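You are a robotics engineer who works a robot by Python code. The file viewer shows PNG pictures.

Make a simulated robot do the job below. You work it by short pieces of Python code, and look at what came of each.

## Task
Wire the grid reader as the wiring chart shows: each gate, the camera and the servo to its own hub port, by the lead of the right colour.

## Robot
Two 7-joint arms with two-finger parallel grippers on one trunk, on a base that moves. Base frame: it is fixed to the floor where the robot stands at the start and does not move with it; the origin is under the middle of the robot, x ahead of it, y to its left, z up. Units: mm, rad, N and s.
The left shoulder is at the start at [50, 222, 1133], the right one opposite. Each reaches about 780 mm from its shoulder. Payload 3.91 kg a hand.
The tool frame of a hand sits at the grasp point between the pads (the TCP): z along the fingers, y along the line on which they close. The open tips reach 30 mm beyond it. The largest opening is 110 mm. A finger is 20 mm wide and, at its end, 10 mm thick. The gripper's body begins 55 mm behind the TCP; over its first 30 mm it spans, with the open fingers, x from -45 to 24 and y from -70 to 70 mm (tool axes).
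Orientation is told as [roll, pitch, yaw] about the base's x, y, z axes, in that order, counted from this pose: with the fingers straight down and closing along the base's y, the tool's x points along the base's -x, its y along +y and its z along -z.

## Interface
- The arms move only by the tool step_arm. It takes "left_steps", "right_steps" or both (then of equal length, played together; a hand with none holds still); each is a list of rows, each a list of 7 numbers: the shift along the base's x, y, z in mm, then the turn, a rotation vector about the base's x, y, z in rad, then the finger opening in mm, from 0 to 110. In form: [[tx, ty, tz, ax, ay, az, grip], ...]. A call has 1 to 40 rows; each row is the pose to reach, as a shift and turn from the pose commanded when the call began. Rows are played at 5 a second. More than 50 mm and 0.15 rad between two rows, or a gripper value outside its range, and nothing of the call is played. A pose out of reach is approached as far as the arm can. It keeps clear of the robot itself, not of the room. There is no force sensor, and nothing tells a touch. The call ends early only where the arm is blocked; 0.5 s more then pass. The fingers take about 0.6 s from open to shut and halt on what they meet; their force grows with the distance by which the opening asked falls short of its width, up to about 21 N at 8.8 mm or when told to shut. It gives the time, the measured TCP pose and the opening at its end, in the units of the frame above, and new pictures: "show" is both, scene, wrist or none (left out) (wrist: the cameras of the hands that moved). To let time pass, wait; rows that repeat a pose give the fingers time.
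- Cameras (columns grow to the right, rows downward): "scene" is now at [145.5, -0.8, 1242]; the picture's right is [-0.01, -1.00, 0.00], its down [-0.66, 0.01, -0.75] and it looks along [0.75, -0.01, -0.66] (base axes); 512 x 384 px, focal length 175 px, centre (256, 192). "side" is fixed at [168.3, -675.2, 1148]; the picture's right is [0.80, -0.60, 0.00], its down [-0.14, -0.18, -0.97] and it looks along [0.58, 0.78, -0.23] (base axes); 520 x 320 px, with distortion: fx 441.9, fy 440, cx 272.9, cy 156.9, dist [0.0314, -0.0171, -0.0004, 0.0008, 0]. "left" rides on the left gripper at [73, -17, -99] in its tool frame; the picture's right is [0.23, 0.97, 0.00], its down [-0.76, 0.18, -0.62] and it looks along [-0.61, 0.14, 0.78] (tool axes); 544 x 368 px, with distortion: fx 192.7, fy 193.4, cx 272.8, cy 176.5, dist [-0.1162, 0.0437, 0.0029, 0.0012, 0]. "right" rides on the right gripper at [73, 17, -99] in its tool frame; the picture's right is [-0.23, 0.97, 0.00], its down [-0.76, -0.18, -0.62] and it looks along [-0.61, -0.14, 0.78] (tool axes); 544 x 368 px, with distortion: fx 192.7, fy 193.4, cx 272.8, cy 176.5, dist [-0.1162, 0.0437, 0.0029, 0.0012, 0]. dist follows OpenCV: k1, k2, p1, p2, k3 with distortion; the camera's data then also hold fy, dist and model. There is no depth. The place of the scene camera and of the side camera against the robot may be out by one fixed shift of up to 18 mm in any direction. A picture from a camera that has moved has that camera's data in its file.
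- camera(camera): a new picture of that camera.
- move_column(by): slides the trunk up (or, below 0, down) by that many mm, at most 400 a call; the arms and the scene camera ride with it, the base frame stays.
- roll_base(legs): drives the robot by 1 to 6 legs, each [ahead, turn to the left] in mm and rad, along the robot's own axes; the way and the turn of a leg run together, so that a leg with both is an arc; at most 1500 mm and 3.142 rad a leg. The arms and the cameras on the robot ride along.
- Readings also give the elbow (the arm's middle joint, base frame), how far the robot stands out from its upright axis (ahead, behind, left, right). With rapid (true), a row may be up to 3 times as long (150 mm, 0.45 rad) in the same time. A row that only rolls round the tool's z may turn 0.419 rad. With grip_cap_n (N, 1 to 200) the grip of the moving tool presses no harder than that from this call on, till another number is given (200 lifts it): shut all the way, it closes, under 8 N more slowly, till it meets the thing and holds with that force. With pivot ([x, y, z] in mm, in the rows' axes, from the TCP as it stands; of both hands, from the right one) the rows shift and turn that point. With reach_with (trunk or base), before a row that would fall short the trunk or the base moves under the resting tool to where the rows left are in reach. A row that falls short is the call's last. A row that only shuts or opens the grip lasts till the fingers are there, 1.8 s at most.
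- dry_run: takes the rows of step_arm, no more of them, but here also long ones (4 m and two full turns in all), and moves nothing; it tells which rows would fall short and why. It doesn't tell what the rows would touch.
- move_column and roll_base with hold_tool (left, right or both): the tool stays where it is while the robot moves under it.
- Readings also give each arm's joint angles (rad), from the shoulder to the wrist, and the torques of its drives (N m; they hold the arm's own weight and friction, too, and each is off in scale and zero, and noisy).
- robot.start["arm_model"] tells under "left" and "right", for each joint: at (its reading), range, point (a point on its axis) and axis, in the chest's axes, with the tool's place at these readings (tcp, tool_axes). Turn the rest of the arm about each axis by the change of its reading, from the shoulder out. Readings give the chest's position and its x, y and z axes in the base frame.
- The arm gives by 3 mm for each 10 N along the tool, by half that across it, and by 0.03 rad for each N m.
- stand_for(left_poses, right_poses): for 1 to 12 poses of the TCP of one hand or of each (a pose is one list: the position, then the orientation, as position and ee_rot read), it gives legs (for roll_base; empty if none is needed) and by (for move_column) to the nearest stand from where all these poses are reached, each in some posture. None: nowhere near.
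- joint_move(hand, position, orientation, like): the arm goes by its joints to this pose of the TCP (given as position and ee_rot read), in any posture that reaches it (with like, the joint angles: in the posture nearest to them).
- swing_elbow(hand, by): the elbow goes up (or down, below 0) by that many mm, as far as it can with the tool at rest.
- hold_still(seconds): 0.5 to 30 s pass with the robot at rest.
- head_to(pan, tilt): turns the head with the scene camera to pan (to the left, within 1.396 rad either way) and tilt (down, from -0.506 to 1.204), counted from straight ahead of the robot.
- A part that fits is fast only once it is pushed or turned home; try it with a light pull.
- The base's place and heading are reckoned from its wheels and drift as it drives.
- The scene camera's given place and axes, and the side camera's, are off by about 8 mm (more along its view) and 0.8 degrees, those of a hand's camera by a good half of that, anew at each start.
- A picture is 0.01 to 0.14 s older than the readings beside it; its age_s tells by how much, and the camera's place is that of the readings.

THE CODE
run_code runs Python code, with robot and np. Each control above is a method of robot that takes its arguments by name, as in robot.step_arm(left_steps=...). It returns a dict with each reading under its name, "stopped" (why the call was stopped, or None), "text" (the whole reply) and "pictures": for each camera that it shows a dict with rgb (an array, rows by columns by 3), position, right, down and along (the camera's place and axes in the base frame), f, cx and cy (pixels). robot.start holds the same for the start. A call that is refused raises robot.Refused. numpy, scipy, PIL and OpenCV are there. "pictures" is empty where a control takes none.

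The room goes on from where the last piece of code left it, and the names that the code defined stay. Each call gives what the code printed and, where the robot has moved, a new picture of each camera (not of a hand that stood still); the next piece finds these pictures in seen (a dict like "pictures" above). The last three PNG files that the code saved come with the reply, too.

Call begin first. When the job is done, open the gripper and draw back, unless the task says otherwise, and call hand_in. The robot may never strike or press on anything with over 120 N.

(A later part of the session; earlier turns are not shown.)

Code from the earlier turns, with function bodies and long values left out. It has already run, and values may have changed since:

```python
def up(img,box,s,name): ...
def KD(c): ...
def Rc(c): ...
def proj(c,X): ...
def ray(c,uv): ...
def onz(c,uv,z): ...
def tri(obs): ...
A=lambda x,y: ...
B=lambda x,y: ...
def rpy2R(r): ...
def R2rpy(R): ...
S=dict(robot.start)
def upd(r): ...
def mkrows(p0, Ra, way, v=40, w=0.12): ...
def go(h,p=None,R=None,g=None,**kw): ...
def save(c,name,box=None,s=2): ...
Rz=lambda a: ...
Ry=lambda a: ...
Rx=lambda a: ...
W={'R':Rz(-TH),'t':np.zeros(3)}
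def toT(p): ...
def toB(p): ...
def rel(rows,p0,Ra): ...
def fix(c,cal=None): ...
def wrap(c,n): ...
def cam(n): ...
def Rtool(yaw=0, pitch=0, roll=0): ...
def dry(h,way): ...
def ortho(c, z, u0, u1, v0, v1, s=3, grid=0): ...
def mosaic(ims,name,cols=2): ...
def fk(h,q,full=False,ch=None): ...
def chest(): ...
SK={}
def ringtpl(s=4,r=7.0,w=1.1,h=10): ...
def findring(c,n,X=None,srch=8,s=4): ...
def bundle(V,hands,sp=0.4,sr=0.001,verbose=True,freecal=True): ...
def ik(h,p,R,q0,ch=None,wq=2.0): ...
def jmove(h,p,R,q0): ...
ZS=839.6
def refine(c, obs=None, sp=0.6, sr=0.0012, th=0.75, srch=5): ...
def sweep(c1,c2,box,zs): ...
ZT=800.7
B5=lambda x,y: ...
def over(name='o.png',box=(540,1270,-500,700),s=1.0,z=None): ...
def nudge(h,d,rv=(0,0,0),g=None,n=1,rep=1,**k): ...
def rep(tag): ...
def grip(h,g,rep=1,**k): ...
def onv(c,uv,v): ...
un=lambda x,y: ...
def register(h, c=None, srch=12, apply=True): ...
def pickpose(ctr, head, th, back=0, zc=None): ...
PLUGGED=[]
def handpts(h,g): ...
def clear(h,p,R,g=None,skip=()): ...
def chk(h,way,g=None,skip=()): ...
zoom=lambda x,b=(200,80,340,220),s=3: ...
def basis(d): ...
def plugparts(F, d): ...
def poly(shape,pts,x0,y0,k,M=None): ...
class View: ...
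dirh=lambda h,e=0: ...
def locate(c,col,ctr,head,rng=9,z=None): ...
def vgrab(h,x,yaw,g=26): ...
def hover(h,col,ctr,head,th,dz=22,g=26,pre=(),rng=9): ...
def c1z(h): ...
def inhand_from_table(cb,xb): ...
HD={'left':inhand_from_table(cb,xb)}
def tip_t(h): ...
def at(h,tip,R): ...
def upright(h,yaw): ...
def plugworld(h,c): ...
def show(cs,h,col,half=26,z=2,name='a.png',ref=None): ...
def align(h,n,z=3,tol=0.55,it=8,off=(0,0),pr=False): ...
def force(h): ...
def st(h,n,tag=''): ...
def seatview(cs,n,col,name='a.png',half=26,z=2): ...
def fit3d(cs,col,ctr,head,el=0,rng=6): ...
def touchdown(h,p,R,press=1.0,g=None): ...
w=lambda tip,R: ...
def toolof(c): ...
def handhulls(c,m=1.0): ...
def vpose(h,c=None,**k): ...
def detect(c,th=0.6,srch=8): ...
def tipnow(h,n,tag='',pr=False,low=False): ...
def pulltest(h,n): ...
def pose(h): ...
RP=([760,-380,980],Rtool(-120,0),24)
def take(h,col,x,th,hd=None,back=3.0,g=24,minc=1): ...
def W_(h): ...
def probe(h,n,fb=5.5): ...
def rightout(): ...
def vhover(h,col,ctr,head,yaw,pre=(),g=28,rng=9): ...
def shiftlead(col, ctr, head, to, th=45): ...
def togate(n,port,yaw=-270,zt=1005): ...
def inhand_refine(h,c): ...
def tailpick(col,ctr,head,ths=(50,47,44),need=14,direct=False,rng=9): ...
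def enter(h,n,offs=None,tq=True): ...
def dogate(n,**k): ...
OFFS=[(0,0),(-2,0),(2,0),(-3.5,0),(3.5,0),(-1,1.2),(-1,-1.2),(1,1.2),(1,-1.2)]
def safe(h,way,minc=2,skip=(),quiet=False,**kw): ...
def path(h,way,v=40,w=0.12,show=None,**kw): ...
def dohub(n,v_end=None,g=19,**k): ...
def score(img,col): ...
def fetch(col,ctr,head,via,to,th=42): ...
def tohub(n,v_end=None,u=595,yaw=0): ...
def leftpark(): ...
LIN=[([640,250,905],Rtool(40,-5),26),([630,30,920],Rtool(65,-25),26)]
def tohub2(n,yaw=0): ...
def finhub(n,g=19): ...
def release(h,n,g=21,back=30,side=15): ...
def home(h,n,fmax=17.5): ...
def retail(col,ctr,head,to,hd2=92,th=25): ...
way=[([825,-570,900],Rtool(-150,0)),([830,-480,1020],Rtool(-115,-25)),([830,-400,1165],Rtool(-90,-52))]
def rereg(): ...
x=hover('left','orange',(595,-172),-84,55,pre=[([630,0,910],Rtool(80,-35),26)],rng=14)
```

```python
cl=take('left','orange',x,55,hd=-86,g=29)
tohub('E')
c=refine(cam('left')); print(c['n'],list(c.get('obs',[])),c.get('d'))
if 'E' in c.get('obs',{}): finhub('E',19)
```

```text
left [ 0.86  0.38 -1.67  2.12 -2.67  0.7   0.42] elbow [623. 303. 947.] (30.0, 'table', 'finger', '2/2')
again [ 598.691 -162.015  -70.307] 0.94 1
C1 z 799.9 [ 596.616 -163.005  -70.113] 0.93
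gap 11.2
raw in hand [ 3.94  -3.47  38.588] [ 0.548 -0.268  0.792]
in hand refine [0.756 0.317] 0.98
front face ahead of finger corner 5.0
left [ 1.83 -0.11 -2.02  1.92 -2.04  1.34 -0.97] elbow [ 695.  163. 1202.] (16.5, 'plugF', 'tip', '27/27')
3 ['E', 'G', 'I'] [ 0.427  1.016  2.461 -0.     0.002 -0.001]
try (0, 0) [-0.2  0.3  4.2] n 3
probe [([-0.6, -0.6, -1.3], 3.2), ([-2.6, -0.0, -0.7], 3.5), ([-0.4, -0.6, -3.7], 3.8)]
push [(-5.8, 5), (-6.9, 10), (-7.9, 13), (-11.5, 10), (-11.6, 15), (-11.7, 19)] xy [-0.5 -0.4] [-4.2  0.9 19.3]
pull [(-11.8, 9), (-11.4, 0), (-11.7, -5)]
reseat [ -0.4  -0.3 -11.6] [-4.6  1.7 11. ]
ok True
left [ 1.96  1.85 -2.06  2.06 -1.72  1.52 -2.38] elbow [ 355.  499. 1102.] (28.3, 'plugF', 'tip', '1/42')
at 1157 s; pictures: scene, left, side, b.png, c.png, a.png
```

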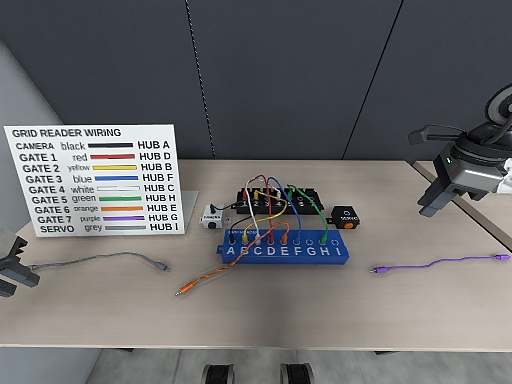

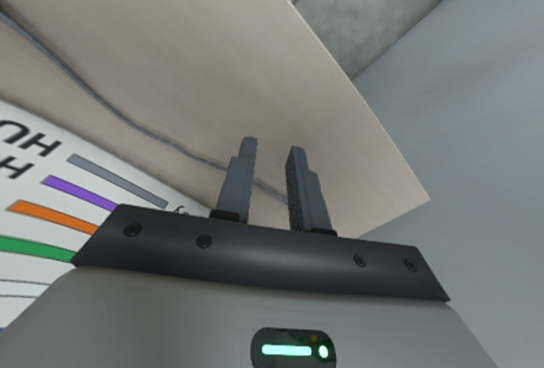

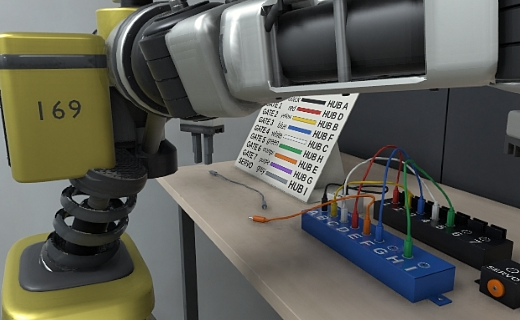

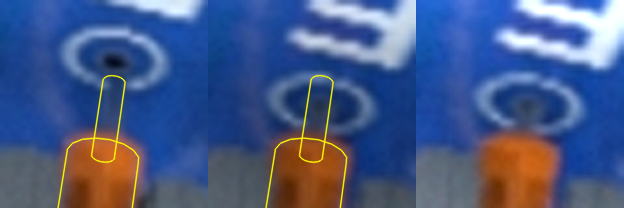

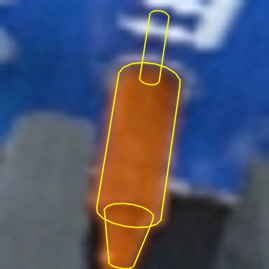

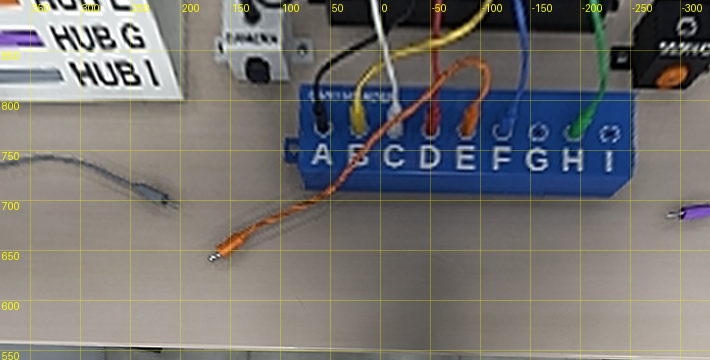

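```python
def rereg(views=None,h='right'):
    X=[];Y=[]
    for p,R in views or [([800,-300,960],Rtool(-160,-25)),([780,-300,950],Rtool(-215,5)),([810,-310,940],Rtool(-250,15))]:
        safe(h,[(p,R)],v=35,quiet=True); c=cam(h); o=detect(c,0.78,10)
        if o: X+=[SK[n] for n in o]; y=onz(fix(c),np.array(list(o.values())),ZS); Y+=list(y); print(list(o),(np.array([SK[n] for n in o])-y).mean(0).round(1))
    X=np.array(X);Y=np.array(Y); mx,my=X.mean(0),Y.mean(0); a=X-mx; b=Y-my
    ang=np.arctan2((b[:,0]*a[:,1]-b[:,1]*a[:,0]).sum(),(b[:,0]*a[:,0]+b[:,1]*a[:,1]).sum())
    Q=Rz(ang); t=mx-Q@my; print('register shift',(mx-my).round(1),'ang',round(ang,4))
    W['R']=Q@W['R']; W['t']=Q@W['t']+t
rereg(); safe('right',[([780,-340,980],Rtool(-180,0)),RP],v=35,quiet=True)
x=retail('orange',(652,152),120,(595,135))
cl=tailpick('orange',x[:2],x[2],direct=True,need=10)
```

```text
['G', 'I', '6', '7', 'servo'] [1.3 1.1 0. ]
['6', '7', 'servo'] [1.7 2.  0. ]
['servo'] [1.9 2.  0. ]
register shift [1.5 1.5 0. ] ang 0.0061
right [ 1.45 -0.03 -1.79  1.61 -1.49  0.97 -0.51] elbow [ 709. -207. 1099.] (55.0, 'plugA', 'body', '40/41')
plug [652.082 150.23  128.361] 0.95 mis 0
right [ 1.38 -0.05 -1.81  1.53 -1.46  0.99 -0.73] elbow [ 704. -201. 1074.] (27.7, 'table', 'finger', '3/3')
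gap 11.4
right [ 1.45 -0.02 -1.92  1.96 -2.05  0.91  0.54] elbow [ 708. -207. 1089.] (27.5, 'table', 'finger', '9/9')
now [597.07  128.268  98.618] 0.95
right [ 1.27  0.28 -1.88  2.15 -2.49  0.68  0.63] elbow [ 691. -298. 1043.] (48.0, 'hub', 'body', '5/5')
plug [597.947 128.741  99.212] 0.94
mismatch, lean (4, 50) [(20.3, 'table', 'finger'), (29.8, 'hub', 'body'), (68.5, 'plugB', 'body')]
right [ 1.26  0.3  -1.95  2.08 -2.46  0.5   0.5 ] elbow [ 688. -304. 1040.] (31.1, 'hub', 'body', '3/3')
again [597.407 127.755  99.714] 0.94 0
C1 z 799.6 [597.275 128.131  97.89 ] 0.91
gap 11.0
raw in hand [ 5.319 -0.79  38.066] [ 0.635 -0.045  0.771]
in hand refine [ 0.203 -0.234] 0.99
front face ahead of finger corner 4.1
at 1185 s; pictures: scene, right, side, b.png, a.png
```

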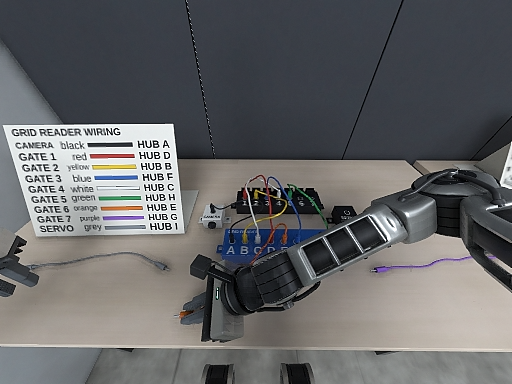

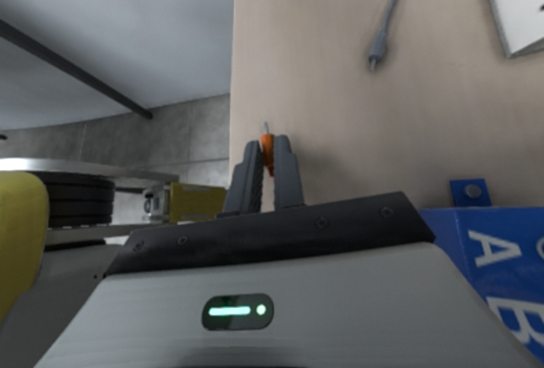

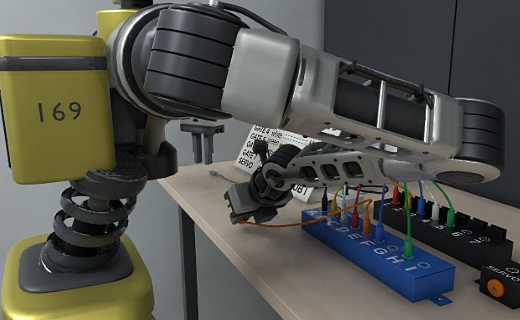

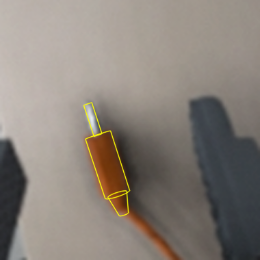

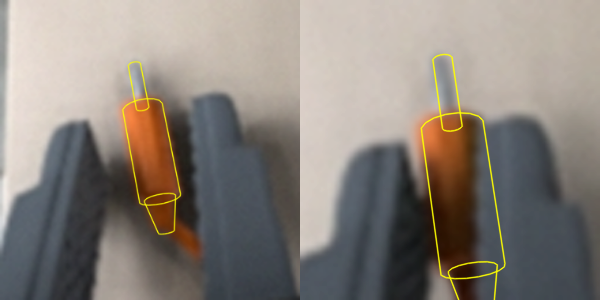

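```python
togate('6','E',zt=1015)
c=refine(cam('right')); print(c['n'],list(c.get('obs',[])),c.get('d')); print(show([c],'right','orange',half=26,z=1.1),SK['6'])
GOFF=[(-0.5,0),(-2.3,0),(1.5,0),(-4,0),(3,0),(-1,1.2),(-1,-1.2)]
if '6' in c.get('obs',{}): dogate('6',offs=GOFF)
```

```text
right [ 1.97  0.39 -1.66  1.74 -1.25  1.57  1.35] elbow [ 673. -330. 1241.] (38.1, 'hub', 'body', '1/29')
right [ 1.47  0.7  -1.7   1.2  -0.89  1.09  1.83] elbow [ 652. -412. 1110.] (18.6, 'flags', 'tip', '28/28')
3 ['G', '6', '7'] [-1.214 -0.507  0.837  0.    -0.002  0.   ]
(array([ 909.884, -153.109,  853.192]), array([ 0.008,  0.001, -1.   ])) [ 909.496 -153.155  839.6  ]
try (-0.5, 0) [0.1 0.4 3.9] n 3
probe [([-0.4, 0.5, -1.6], 0.7), ([-0.4, 0.6, -1.9], 1.8), ([-0.6, -0.2, -2.9], 3.2), ([-0.7, -0.6, -4.0], 4.0)]
push [(-6.3, 5), (-6.9, 7), (-8.4, 10), (-10.8, 10), (-12.5, 11), (-12.6, 14), (-12.2, 19)] xy [-0.3 -0.9] [-3.4 -2.3 18.9]
pull [(-12.8, 10), (-12.7, 3), (-12.4, 0), (-12.7, -2), (-12.3, -5)]
reseat [ -0.3  -1.  -12.1] [-1.2  0.3  3.3]
ok True
right [ 1.81  0.92 -1.74  1.42 -1.27  1.69  1.13] elbow [ 603. -460. 1182.] (19.0, 'flags', 'tip', '1/16')
right [ 1.74  1.32 -1.66  1.89 -1.51  1.63 -0.48] elbow [ 504. -518. 1149.] (125.7, 'servo', 'tip', '10/17')
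at 1217 s; pictures: scene, right, side, a.png, b.png, c.png
```

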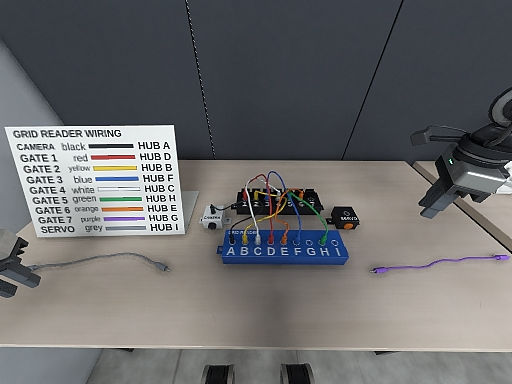

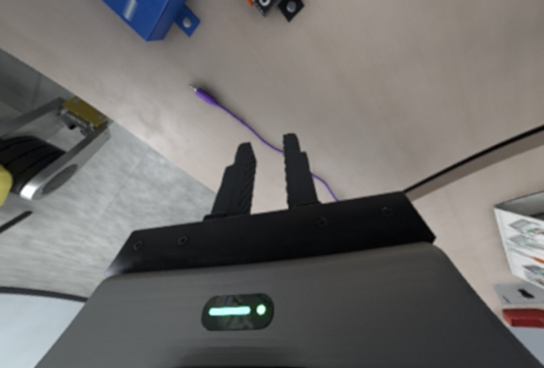

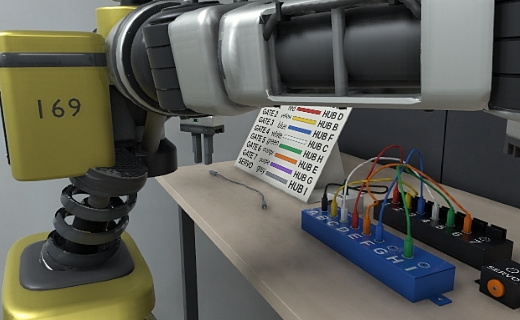

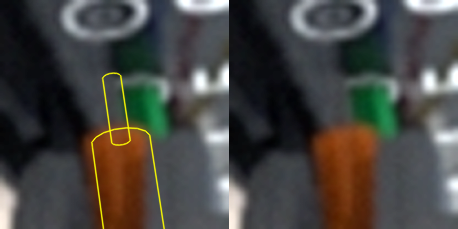

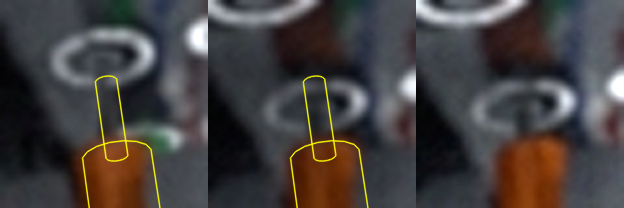

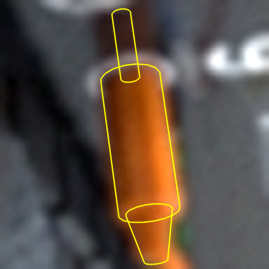

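```python
import inspect
over('a.png',(540,950,-700,600),0.9)
```

```text
at 1217 s; pictures: a.png
```

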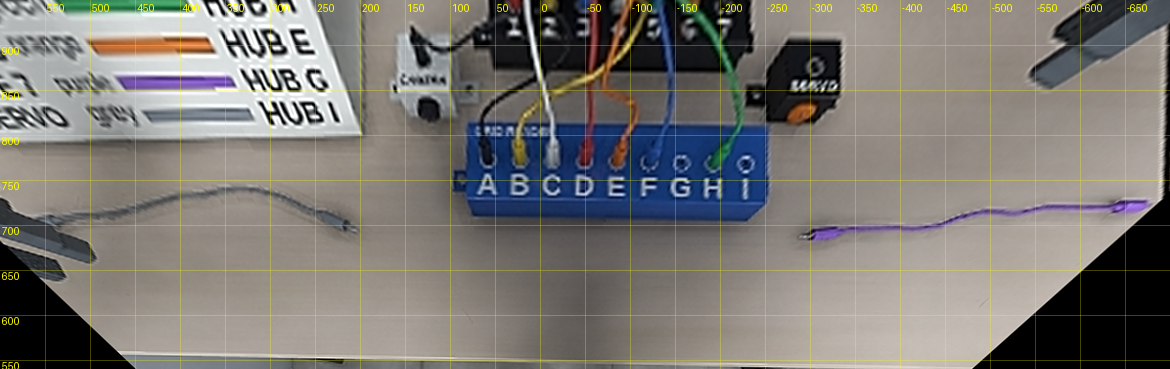

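```python
print(SK, PLUGGED, OFFS, GOFF, LIN)
print(chest()[0])
```

```text
{'A': array([753.193,  53.323, 839.6  ]), 'B': array([752.577,  20.219, 839.6  ]), 'C': array([751.992, -12.677, 839.6  ]), 'D': array([751.374, -45.791, 839.6  ]), 'E': array([750.774, -78.779, 839.6  ]), 'F': array([ 750.2, -111.9,  839.6]), 'G': array([ 749.589, -144.963,  839.6  ]), 'H': array([ 749.069, -177.83 ,  839.6  ]), 'I': array([ 748.502, -210.97 ,  839.6  ]), '1': array([912.796,  25.489, 839.6  ]), '2': array([912.153, -10.201, 839.6  ]), '3': array([911.45 , -45.935, 839.6  ]), '4': array([910.743, -81.787, 839.6  ]), '5': array([ 910.183, -117.503,  839.6  ]), '6': array([ 909.496, -153.155,  839.6  ]), '7': array([ 908.804, -188.78 ,  839.6  ]), 'cam': array([854.45, 119.6 , 839.6 ]), 'servo': array([ 847.313, -281.035,  839.6  ])} ['A', 'cam', 'D', '1', 'B', '2', 'F', '3', 'C', '4', 'H', '5', 'E', '6'] [(0, 0), (-2, 0), (2, 0), (-3.5, 0), (3.5, 0), (-1, 1.2), (-1, -1.2), (1, 1.2), (1, -1.2)] [(-0.5, 0), (-2.3, 0), (1.5, 0), (-4, 0), (3, 0), (-1, 1.2), (-1, -1.2)] [([640, 250, 905], array([[-0.763, -0.643, -0.067],
       [-0.64 ,  0.766, -0.056],
       [ 0.087,  0.   , -0.996]]), 26), ([630, 30, 920], array([[-0.383, -0.906, -0.179],
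       [-0.821,  0.423, -0.383],
       [ 0.423,  0.   , -0.906]]), 26)]
[ 362.044  -13.823 1137.2  ]
at 1217 s; pictures: none, as the robot has not moved
```

```python
upd(robot.move_column(by=float(1135-chest()[0][2]))) if abs(1135-chest()[0][2])>5 else None
fetch('purple',(688,-315),97,[(622,-200),(612,-80),(596,20)],(594,100))
over('a.png',(540,820,-450,350),1.1)
```

```text
right [ 1.33  1.48 -1.8   1.82 -0.89  1.07 -1.71] elbow [ 453. -529. 1123.] (45.3, 'table', 'finger', '14/14')
plug [ 691.962 -314.525   98.463] 0.95
gap 11.4
right [ 0.97  0.37 -1.7   2.14 -2.44  0.88  0.31] elbow [ 645. -322.  976.] (21.4, 'hub', 'body', '14/32')
right [ 1.51  1.3  -1.4   1.87 -1.55  1.69 -0.47] elbow [ 512. -519. 1139.] (58.4, 'plugH', 'body', '14/37')
at 1234 s; pictures: scene, right, side, a.png
```

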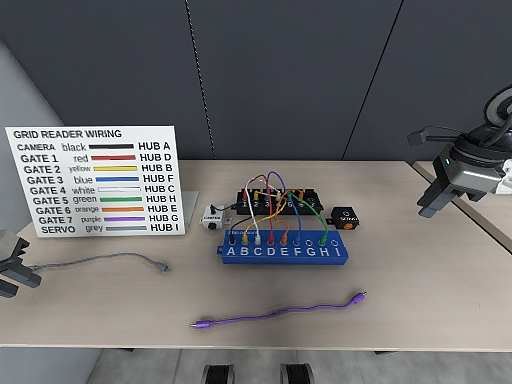

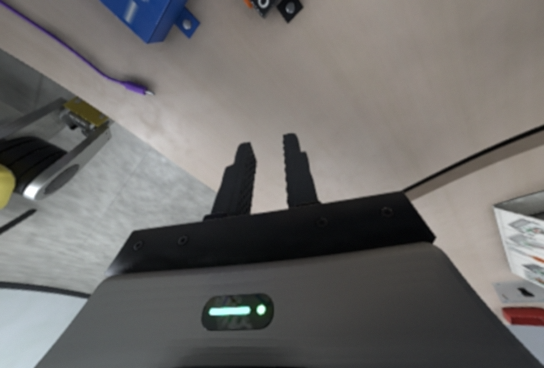

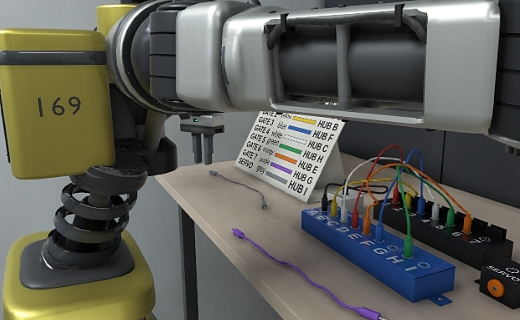

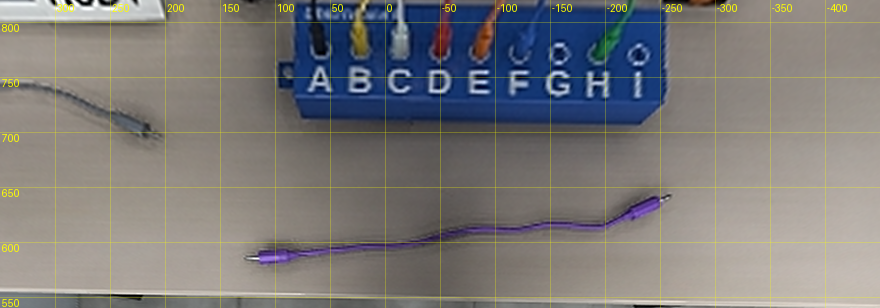

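```python
x=hover('left','purple',(631,-233),-74,55,pre=LIN,rng=14)
```

```text
[(18.2, 'table', 'finger', '50/50'), (30.4, 'hub', 'body', '50/50'), (56.6, 'plugD', 'body', '39/50')] every row is in reach
[0.866, 0.103, -1.672, 1.915, -2.864, 0.85, 0.721]
plug [ 632.243 -232.578  -65.098] 0.95 rings 2
at 1240 s; pictures: scene, left, side, a.png
```

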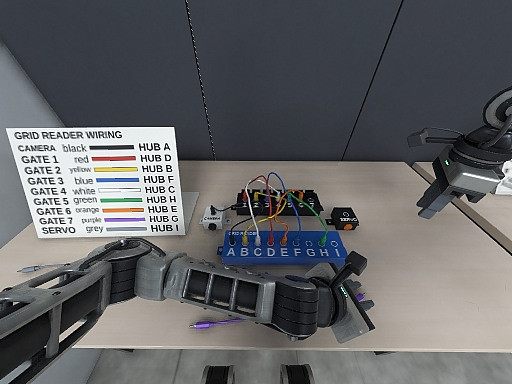

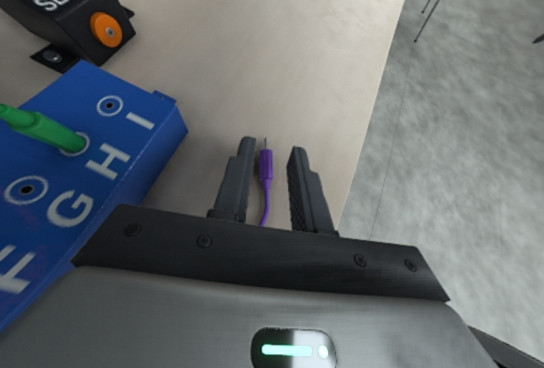

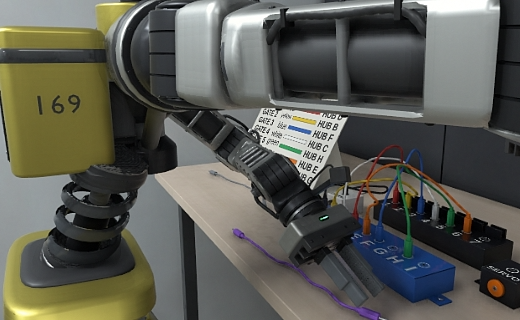

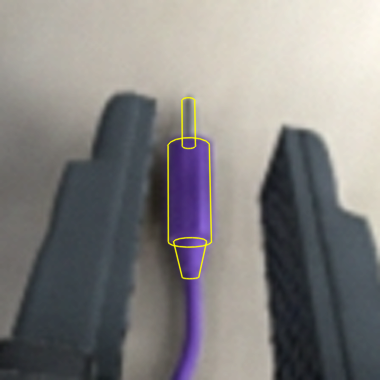

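```python
for hd in (-65,-72,-78):
    p,R=pickpose(x[:2],hd,55,back=3,zc=ZT-1.2)
    print(hd,dry('left',[(p+[0,0,22],R,26),(p,R,26)])['text'][:100],clear('left',p,R,26))
cl=take('left','purple',x,55,hd=-72,g=26)
print(S['left_joint angles'])
```

```text
-65 left hand would fall short: row 1, 2 (row 1: joint 5 at its end (1 is at the shoulder); short by 3.0 [(16.0, 'table', 'finger'), (42.9, 'hub', 'body'), (71.9, 'plugH', 'body')]
-72 left hand would fall short: row 2 (row 2: joint 5 at its end (1 is at the shoulder); short by 18.0 m [(16.0, 'table', 'finger'), (31.8, 'hub', 'body'), (61.7, 'plugH', 'body')]
-78 every row is in reach [(16.0, 'table', 'finger'), (22.8, 'hub', 'body'), (53.7, 'plugH', 'body')]
Traceback (most recent call last):
  File "code125", line 4, in <module>
    cl=take('left','purple',x,55,hd=-72,g=26)
  File "code73", line 5, in take
    safe(h,[(p+[0,0,22],R,g),(p+[0,0,14],R,g)],v=12,minc=minc)
    ~~~~^^^^^^^^^^^^^^^^^^^^^^^^^^^^^^^^^^^^^^^^^^^^^^^^^^^^^^
  File "code103", line 8, in safe
    raise RuntimeError(f'not moved: {k} {t[:330]}')
RuntimeError: not moved: [(30.0, 'table', 'finger', '2/2'), (35.0, 'hub', 'body', '2/2'), (63.4, 'plugH', 'body', '2/2')] left hand would fall short: row 2 (row 2: joint 5 at its end (1 is at the shoulder); short by 6.0 mm and 0.017 rad; another posture of the arm reaches the last pose; with reach_with the robot looks for a place from which the rows are in reach)
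at 1240 s; pictures: scene, side
```

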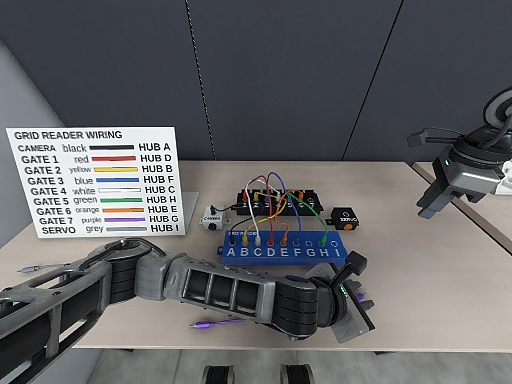

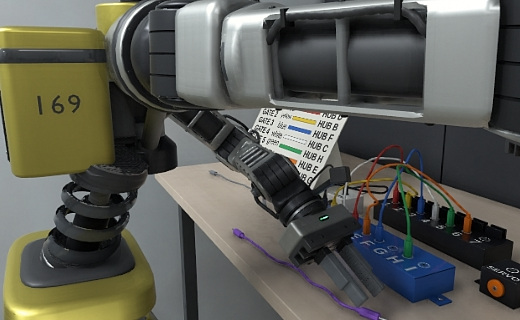

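```python
p,R=pickpose(x[:2],-82,55,back=3,zc=ZT-1.2)
print(dry('left',[(p+[0,0,22],R,29),(p,R,29)])['text'][:100],clear('left',p,R,29))
cl=take('left','purple',x,55,hd=-82,g=29)
print(S['left_joint angles'])
```

```text
every row is in reach [(16.0, 'table', 'finger'), (16.5, 'hub', 'body'), (48.9, 'plugH', 'body')]
left [ 0.96  0.13 -1.72  1.85 -2.7   0.67  0.59] elbow [651. 225. 966.] (17.8, 'hub', 'body', '3/3')
again [ 631.163 -233.367  -65.892] 0.96 1
C1 z 799.6 [ 631.512 -233.052  -65.446] 0.95
gap 11.3
raw in hand [ 3.921 -3.33  38.164] [ 0.551 -0.282  0.785]
in hand refine [1.154 0.521] 0.99
front face ahead of finger corner 4.9
[0.953, 0.122, -1.709, 1.869, -2.688, 0.693, 0.583]
at 1244 s; pictures: scene, left, side, a.png
```

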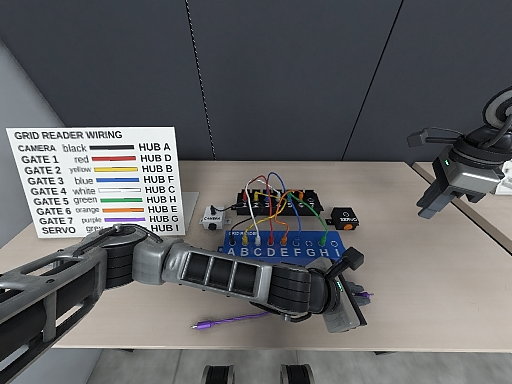

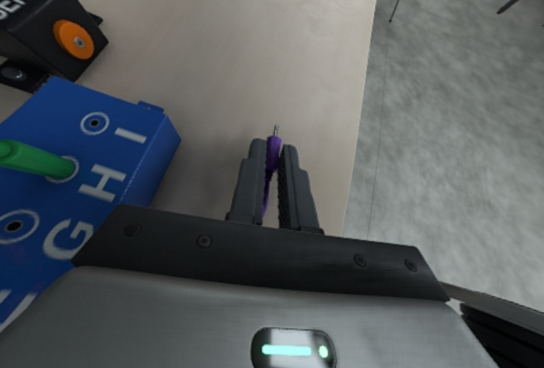

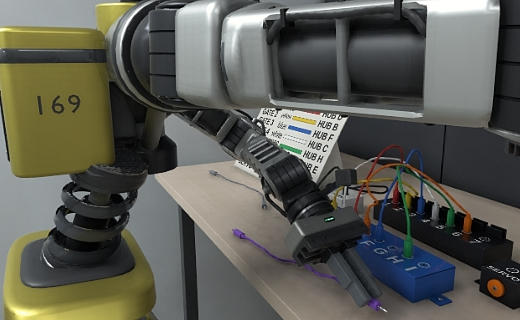

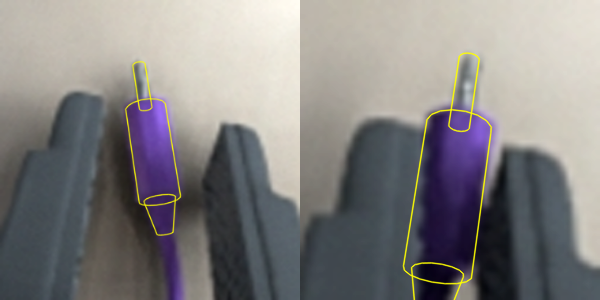

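```python
tohub2('G',yaw=0)
c=refine(cam('left')); print(c.get('obs'),c['n'],c.get('rms')); print(tipnow('left','G')[0])
```

```text
left [ 1.76 -0.3  -1.99  1.68 -2.02  1.35 -1.03] elbow [ 688.  105. 1188.] (9.5, 'plugF', 'body', '4/28')
{'G': array([277.025, 111.526]), 'I': array([196.468,  93.838])} 2 0.06921264104950707
[ 0.964  0.678 12.253]
at 1250 s; pictures: scene, left, side
```

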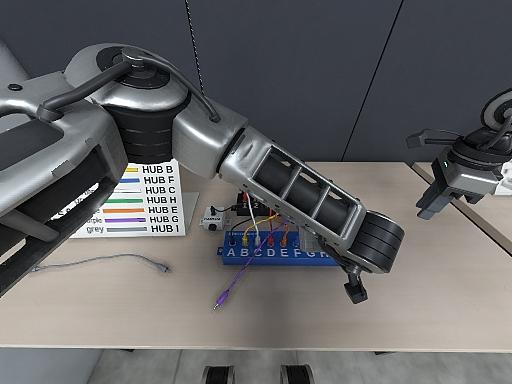

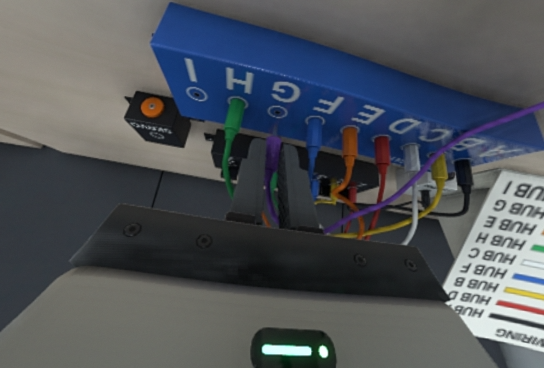

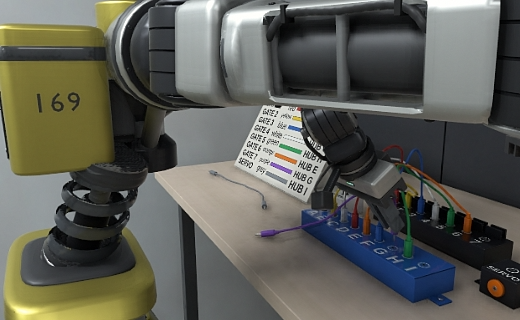

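```python
finhub('G',19)
```

```text
try (0, 0) [-0.2  0.1  5. ] n 2
probe [([-0.8, -0.1, -2.4], 2.1), ([-1.5, 0.2, -2.2], 4.4), ([-1.3, 0.1, -4.4], 4.4)]
push [(-6.1, 6), (-7.2, 10), (-9.6, 10), (-11.8, 10), (-12.6, 13), (-11.9, 19)] xy [-1.6  0.6] [-3.6  1.9 18.6]
pull [(-12.5, 6), (-12.5, 1), (-12.5, -4)]
reseat [ -1.8   0.7 -11.7] [-4.3  2.  11.3]
ok True
left [ 1.58  1.8  -1.74  2.06 -1.65  1.43 -2.36] elbow [ 359.  504. 1129.] (28.3, 'plugH', 'tip', '1/46')
at 1272 s; pictures: scene, left, side, b.png, c.png, a.png
```

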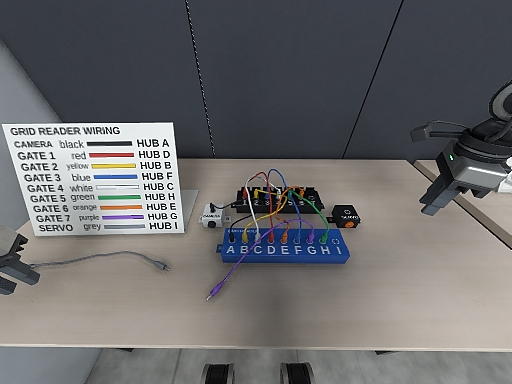

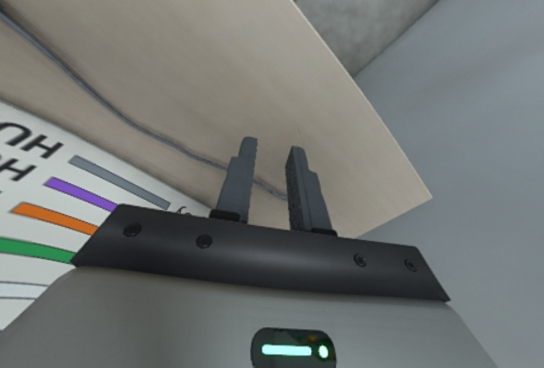

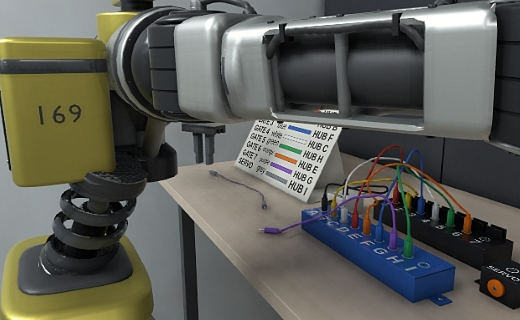

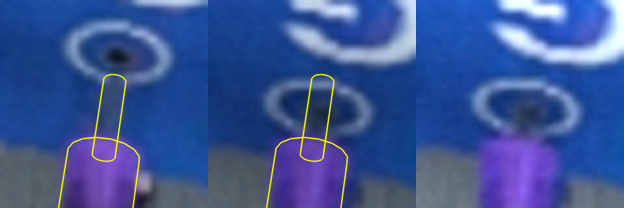

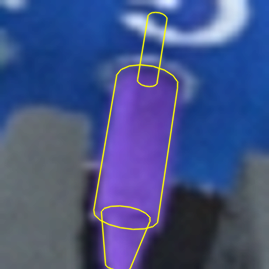

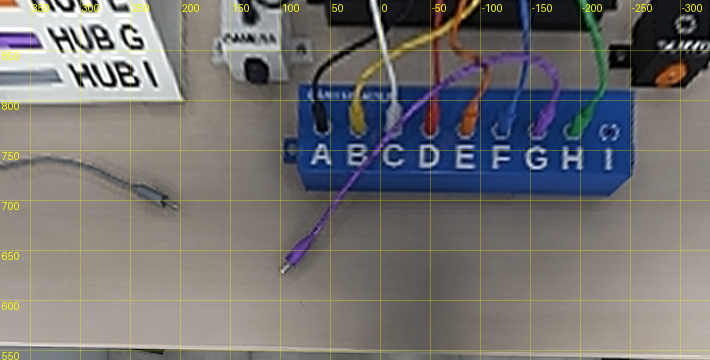

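```python
x=retail('purple',(650,82),142,(592,62))
```

```text
right [ 1.31  0.26 -1.66  1.92 -1.73  1.09 -0.31] elbow [ 697. -291. 1052.] (18.5, 'plugA', 'body', '37/37')
plug [647.542  81.001 140.325] 0.95 mis 30
right [ 1.26  0.25 -1.7   1.88 -1.8   1.06 -0.29] elbow [ 690. -289. 1039.] (8.0, 'plugB', 'body', '3/3')
gap 11.3
right [ 1.19  0.3  -1.76  2.19 -2.2   1.14  0.37] elbow [ 681. -299. 1024.] (9.3, 'plugB', 'body', '1/7')
now [592.853  61.853 107.986] 0.95
at 1284 s; pictures: scene, right, side, b.png
```

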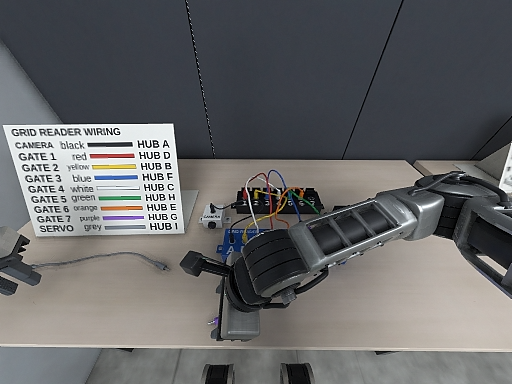

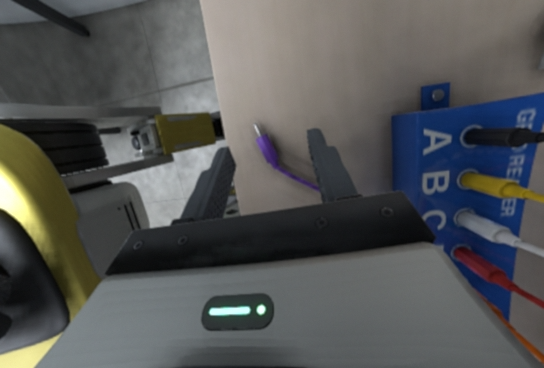

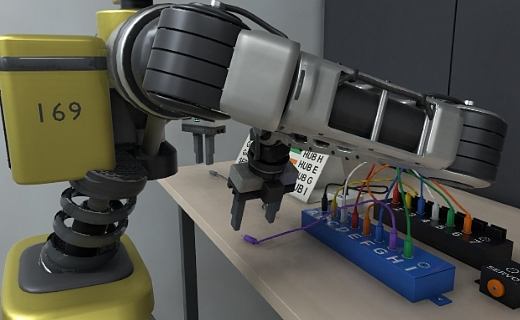

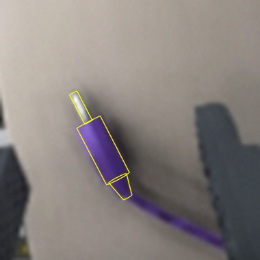

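```python
cl=tailpick('purple',x[:2],x[2],direct=True,need=10)
```

```text
right [ 1.13  0.57 -1.72  2.25 -2.08  0.68 -0.03] elbow [ 647. -380. 1018.] (41.2, 'hub', 'body', '5/5')
plug [593.074  63.223 108.549] 0.93
mismatch, lean (4, 50) [(19.5, 'hub', 'body'), (20.3, 'table', 'finger'), (48.5, 'plugF', 'wrist2')]
right [ 1.13  0.57 -1.79  2.15 -1.92  0.55 -0.28] elbow [ 647. -377. 1018.] (22.9, 'hub', 'body', '3/3')
again [592.525  61.651 108.392] 0.92 0
C1 z 800.3 [593.36   62.174 107.758] 0.89
gap 10.9
raw in hand [ 5.558 -0.994 38.793] [ 0.639 -0.058  0.767]
in hand refine [ 0.448 -0.63 ] 0.99
front face ahead of finger corner 5.0
at 1290 s; pictures: scene, right, side, a.png
```

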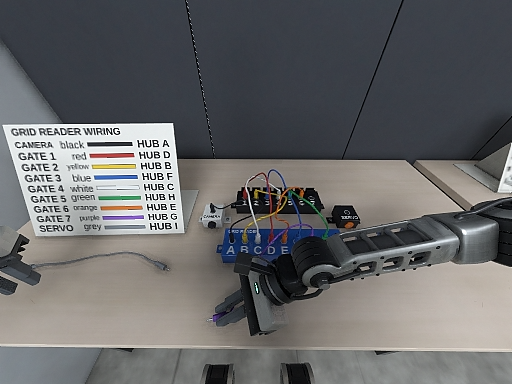

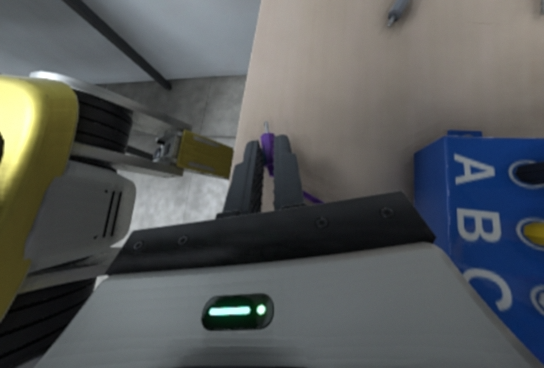

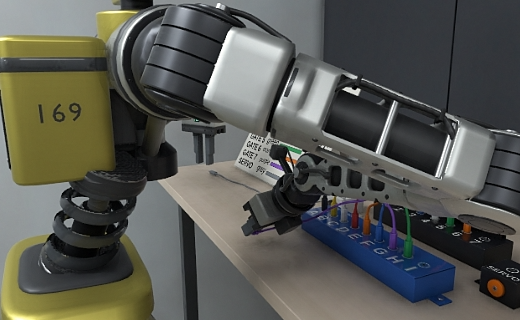

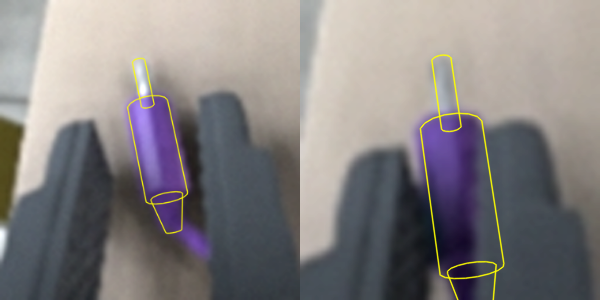

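```python
togate('7','G',zt=1012)
c=refine(cam('right')); print(c.get('obs'),c['n'],c.get('rms')); print(tipnow('right','7')[0])
```

```text
right [ 1.86  0.56 -1.52  1.84 -1.33  1.68  1.29] elbow [ 662. -376. 1208.] (31.4, 'hub', 'body', '1/29')
right [ 1.38  0.76 -1.53  1.15 -0.98  1.21  1.8 ] elbow [ 640. -424. 1084.] (19.8, 'flags', 'tip', '27/27')
{'7': array([264.584, 107.717])} 1 0.018537634421779973
[ 0.745 -0.053 12.981]
at 1301 s; pictures: scene, right, side
```

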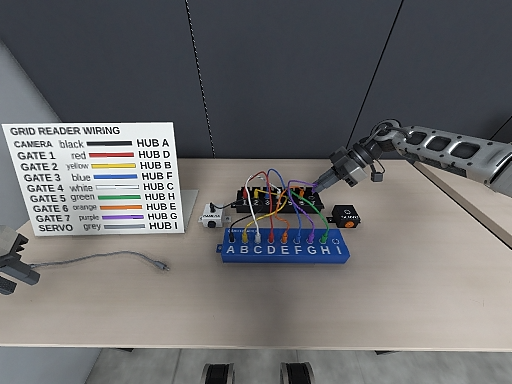

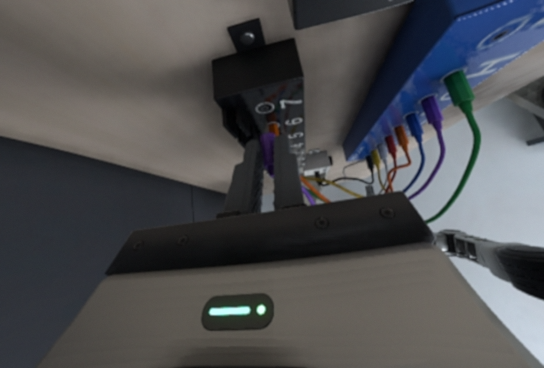

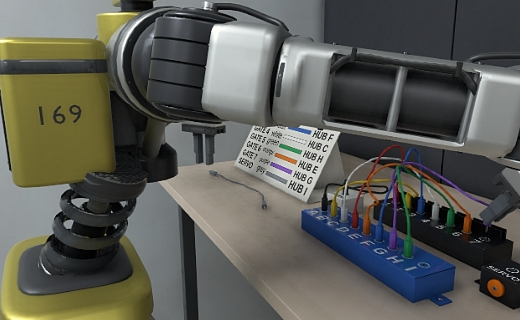

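```python
dogate('7',offs=GOFF)
```

```text
try (-0.5, 0) [ 0.6 -0.7  3.7] n 1
probe [([1.6, 0.5, -0.6], 2.2), ([-1.4, 0.7, -2.2], 2.2), ([0.1, 1.2, -2.7], 3.2), ([-1.1, 0.9, -4.4], 4.4)]
push [(-6.1, 5), (-5.9, 7), (-8.7, 11), (-8.4, 13), (-13.2, 11), (-13.0, 14), (-13.3, 18)] xy [-0.3 -0.6] [-3.1 -2.7 18.4]
pull [(-12.3, 12), (-12.8, 2), (-13.3, -2), (-13.4, -5)]
reseat [ -1.5   0.9 -12.3] [-1.6 -2.2  6. ]
ok True
right [ 1.72  0.96 -1.58  1.36 -1.36  1.78  1.04] elbow [ 600. -468. 1159.] (31.1, 'plug7', 'tip', '1/16')
right [ 1.69  1.31 -1.57  1.88 -1.51  1.67 -0.48] elbow [ 510. -519. 1141.] (128.6, 'servo', 'tip', '10/17')
at 1321 s; pictures: scene, right, side, b.png, c.png
```

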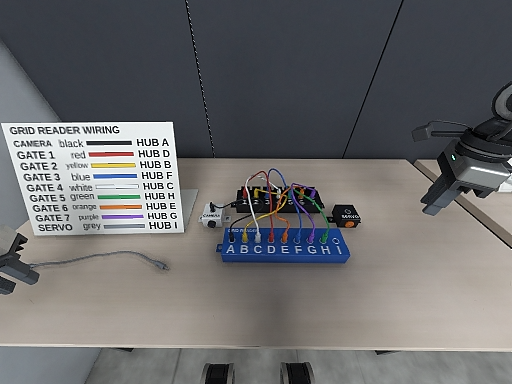

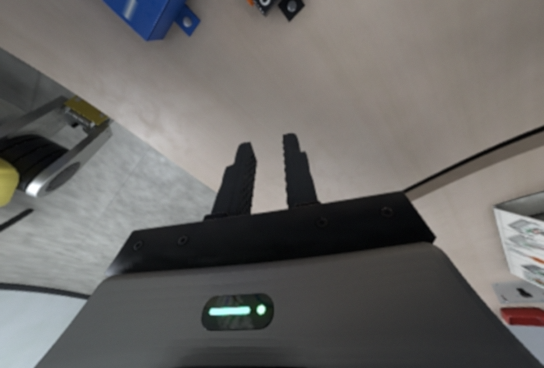

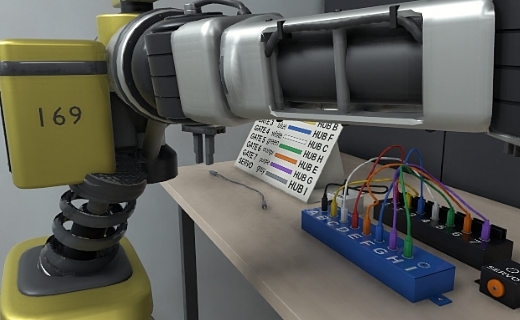

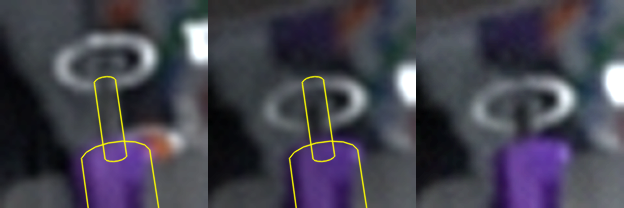

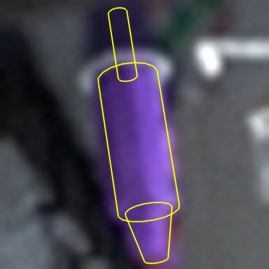

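```python
am=robot.start['arm_model']['left']
print([j['range'] for j in (am['joints'] if 'joints' in am else am)] if not isinstance(am,dict) or 'joints' in am else am.keys())
for hd in(-120,-110,-100,-90):
    for th in (25,40,55):
        p,R=pickpose((706,226),hd,th,back=3); print(hd,th,clear('left',p,R,30)[:2])
print(chest()[0])
```

```text
dict_keys(['at', 'range', 'point', 'axis', 'slides', 'tcp', 'tool_axes'])
-120 25 [(12.2, 'chart1', 'body'), (25.7, 'chart2', 'body')]
-120 40 [(-2.5, 'chart1', 'body'), (1.6, 'chart3', 'wrist2')]
-120 55 [(-15.9, 'chart1', 'body2'), (-15.9, 'chart2', 'wrist2')]
-110 25 [(18.8, 'chart1', 'body'), (28.2, 'table', 'finger')]
-110 40 [(8.6, 'chart0', 'body'), (8.7, 'chart1', 'body')]
-110 55 [(-8.2, 'chart0', 'body'), (-6.7, 'chart1', 'wrist2')]
-100 25 [(28.2, 'chart1', 'body'), (28.2, 'table', 'finger')]
-100 40 [(12.0, 'chart0', 'body'), (23.1, 'chart1', 'body')]
-100 55 [(4.1, 'chart0', 'body'), (17.7, 'chart1', 'wrist2')]
-90 25 [(28.2, 'table', 'finger'), (35.8, 'chart0', 'body')]
-90 40 [(23.6, 'chart0', 'body'), (24.0, 'table', 'finger')]
-90 55 [(18.2, 'table', 'finger'), (22.0, 'chart0', 'body')]
[ 361.999  -14.744 1128.6  ]
at 1321 s; pictures: none, as the robot has not moved
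```

```python
print(am['range'])
p,R=pickpose((706,226),-102,25,back=4)
safe('left',[([670,330,900],Rtool(55,-15),32),(p+[0,0,50],R,32),(p+[0,0,24],R,32)],v=30)
c=refine(cam('left'))
try:
    x,q,im=locate(c,'grey',(706,226),-120); print(x,q); mosaic([im],'a.png',1)
except Exception as e: print(repr(e))
```

```text
[[-1.15192, 2.96706], [-0.40143, 2.56563], [-2.56563, 2.56563], [0.03491, 2.51327], [-2.86234, 2.86234], [-2.00713, 2.00713], [-3.00197, 3.00197]]
left [ 1.43  1.28 -1.78  2.02 -1.35  1.08 -1.17] elbow [ 510.  491. 1115.] (31.7, 'chart1', 'body', '18/18')
[ 704.408  230.032 -114.835] 0.93
at 1324 s; pictures: scene, left, side, a.png
```

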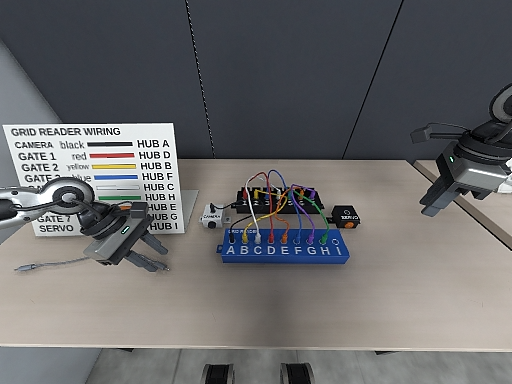

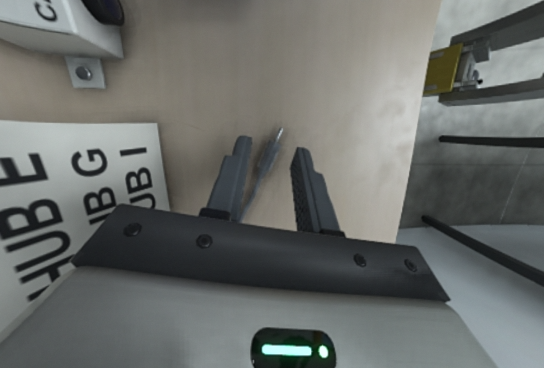

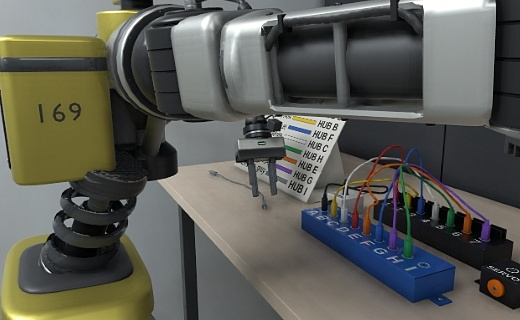

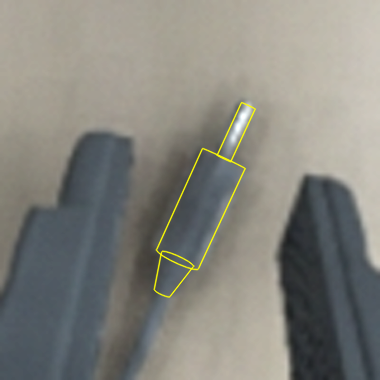

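```python
p,R=pickpose(x[:2],-105,25,back=4,zc=ZT+0.4)
safe('left',[(p+[0,0,8],R,28),(p,R,28)],v=6); grip('left',0); print('gap',S['left_finger_gap'])
assert S['left_finger_gap']>8
way=[(p+[-4,-4,10],R)]+[pickpose(v_,hd_,th_,back=4,zc=ZT+8) for v_,hd_,th_ in (((620,170),-110,30),((590,60),-98,40),((590,-100),-92,42),((596,-205),-92,42))]
p2,R2=pickpose((597,-215),-92,42,back=4,zc=ZT+0.8); way+=[(p2,R2)]
safe('left',way,v=22); grip('left',16); grip('left',28); nudge('left',[0,0,35],n=3)
c=refine(cam('left')); x,q,im=locate(c,'grey',(597,-215),-92); print(x,q); mosaic([im],'b.png',1)
over('a.png',(540,820,-450,350),1.1)
```

```text
left [ 1.45  1.26 -1.86  1.98 -1.33  1.03 -1.27] elbow [ 520.  488. 1108.] (24.4, 'chart1', 'body', '3/3')
gap 11.3
left [ 1.02  0.07 -1.68  1.9  -2.34  0.9   0.3 ] elbow [663. 211. 969.] (23.1, 'table', 'finger', '36/36')
[ 595.447 -214.306  -90.624] 0.94
at 1334 s; pictures: scene, left, side, b.png, a.png
```

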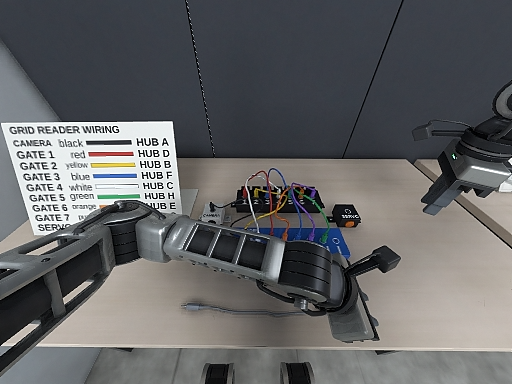

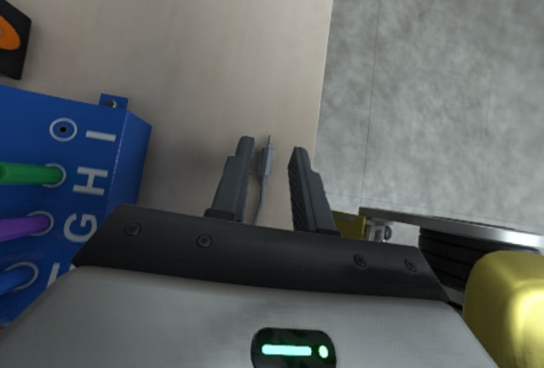

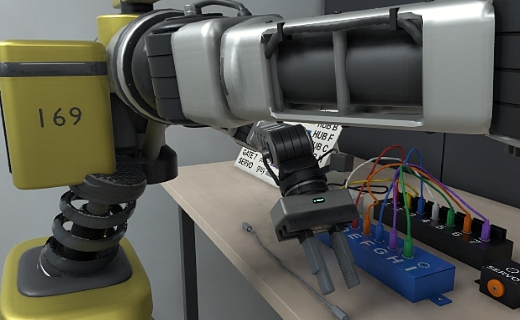

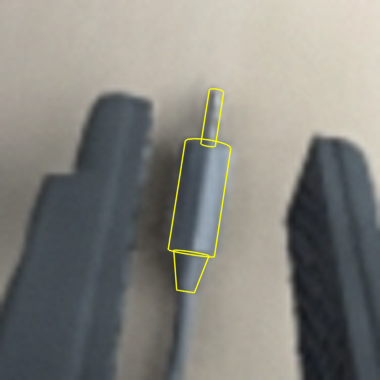

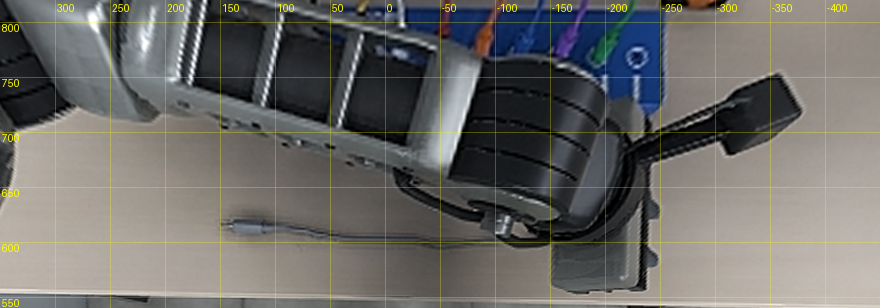

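```python
print(chest()[0], HD)
HD['left']=(np.array([4.5,0,39.]),np.array([.574,0,.819]))
w=W_('left'); s=SK['I']
p,R=pickpose(x[:2],x[2],55,back=3,zc=ZT-1.2)
for yaw in (0,-8,-15,-22):
    Ru=upright('left',yaw); a=-dirh(yaw)
    way=[(p+[0,0,22],R,24),(p,R,24),(p+[0,0,20],R,24),w([598,-305,822],Rtool(80,-45)),w([630,s[1]-45,848],Rtool(60,-28)),w([700,s[1]+5,868],Rtool(15+yaw,0)),w(s+14*a+[0,0,25],Ru),w(s+[0,0,14],Ru),w(s+[0,0,-18],Ru)]
    print(yaw,dry('left',way)['text'][:260],chk('left',way,g=12))
HD.pop('left');
```

```text
[ 361.071  -12.873 1127.4  ] {}
0 left hand would fall short: row 7 (row 7: joint 2 at its end (1 is at the shoulder); short by 2.0 mm and 0.087 rad; another posture of the arm reaches the last pose; with reach_with the robot looks for a place from which the rows are in reach) [(-0.6, 'hub', 'tip', '39/39'), (6.6, 'plugH', 'finger', '39/39'), (16.0, 'table', 'finger', '5/39')]
-8 every row is in reach [(-0.6, 'hub', 'tip', '40/40'), (3.4, 'plugH', 'finger', '40/40'), (16.0, 'table', 'finger', '5/40')]
-15 every row is in reach [(-0.6, 'hub', 'tip', '41/41'), (2.2, 'plugH', 'finger', '41/41'), (16.0, 'table', 'finger', '5/41')]
-22 every row is in reach [(-0.6, 'hub', 'tip', '42/42'), (0.3, 'plugH', 'finger', '42/42'), (16.0, 'table', 'finger', '5/42')]
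at 1334 s; pictures: scene, side
```

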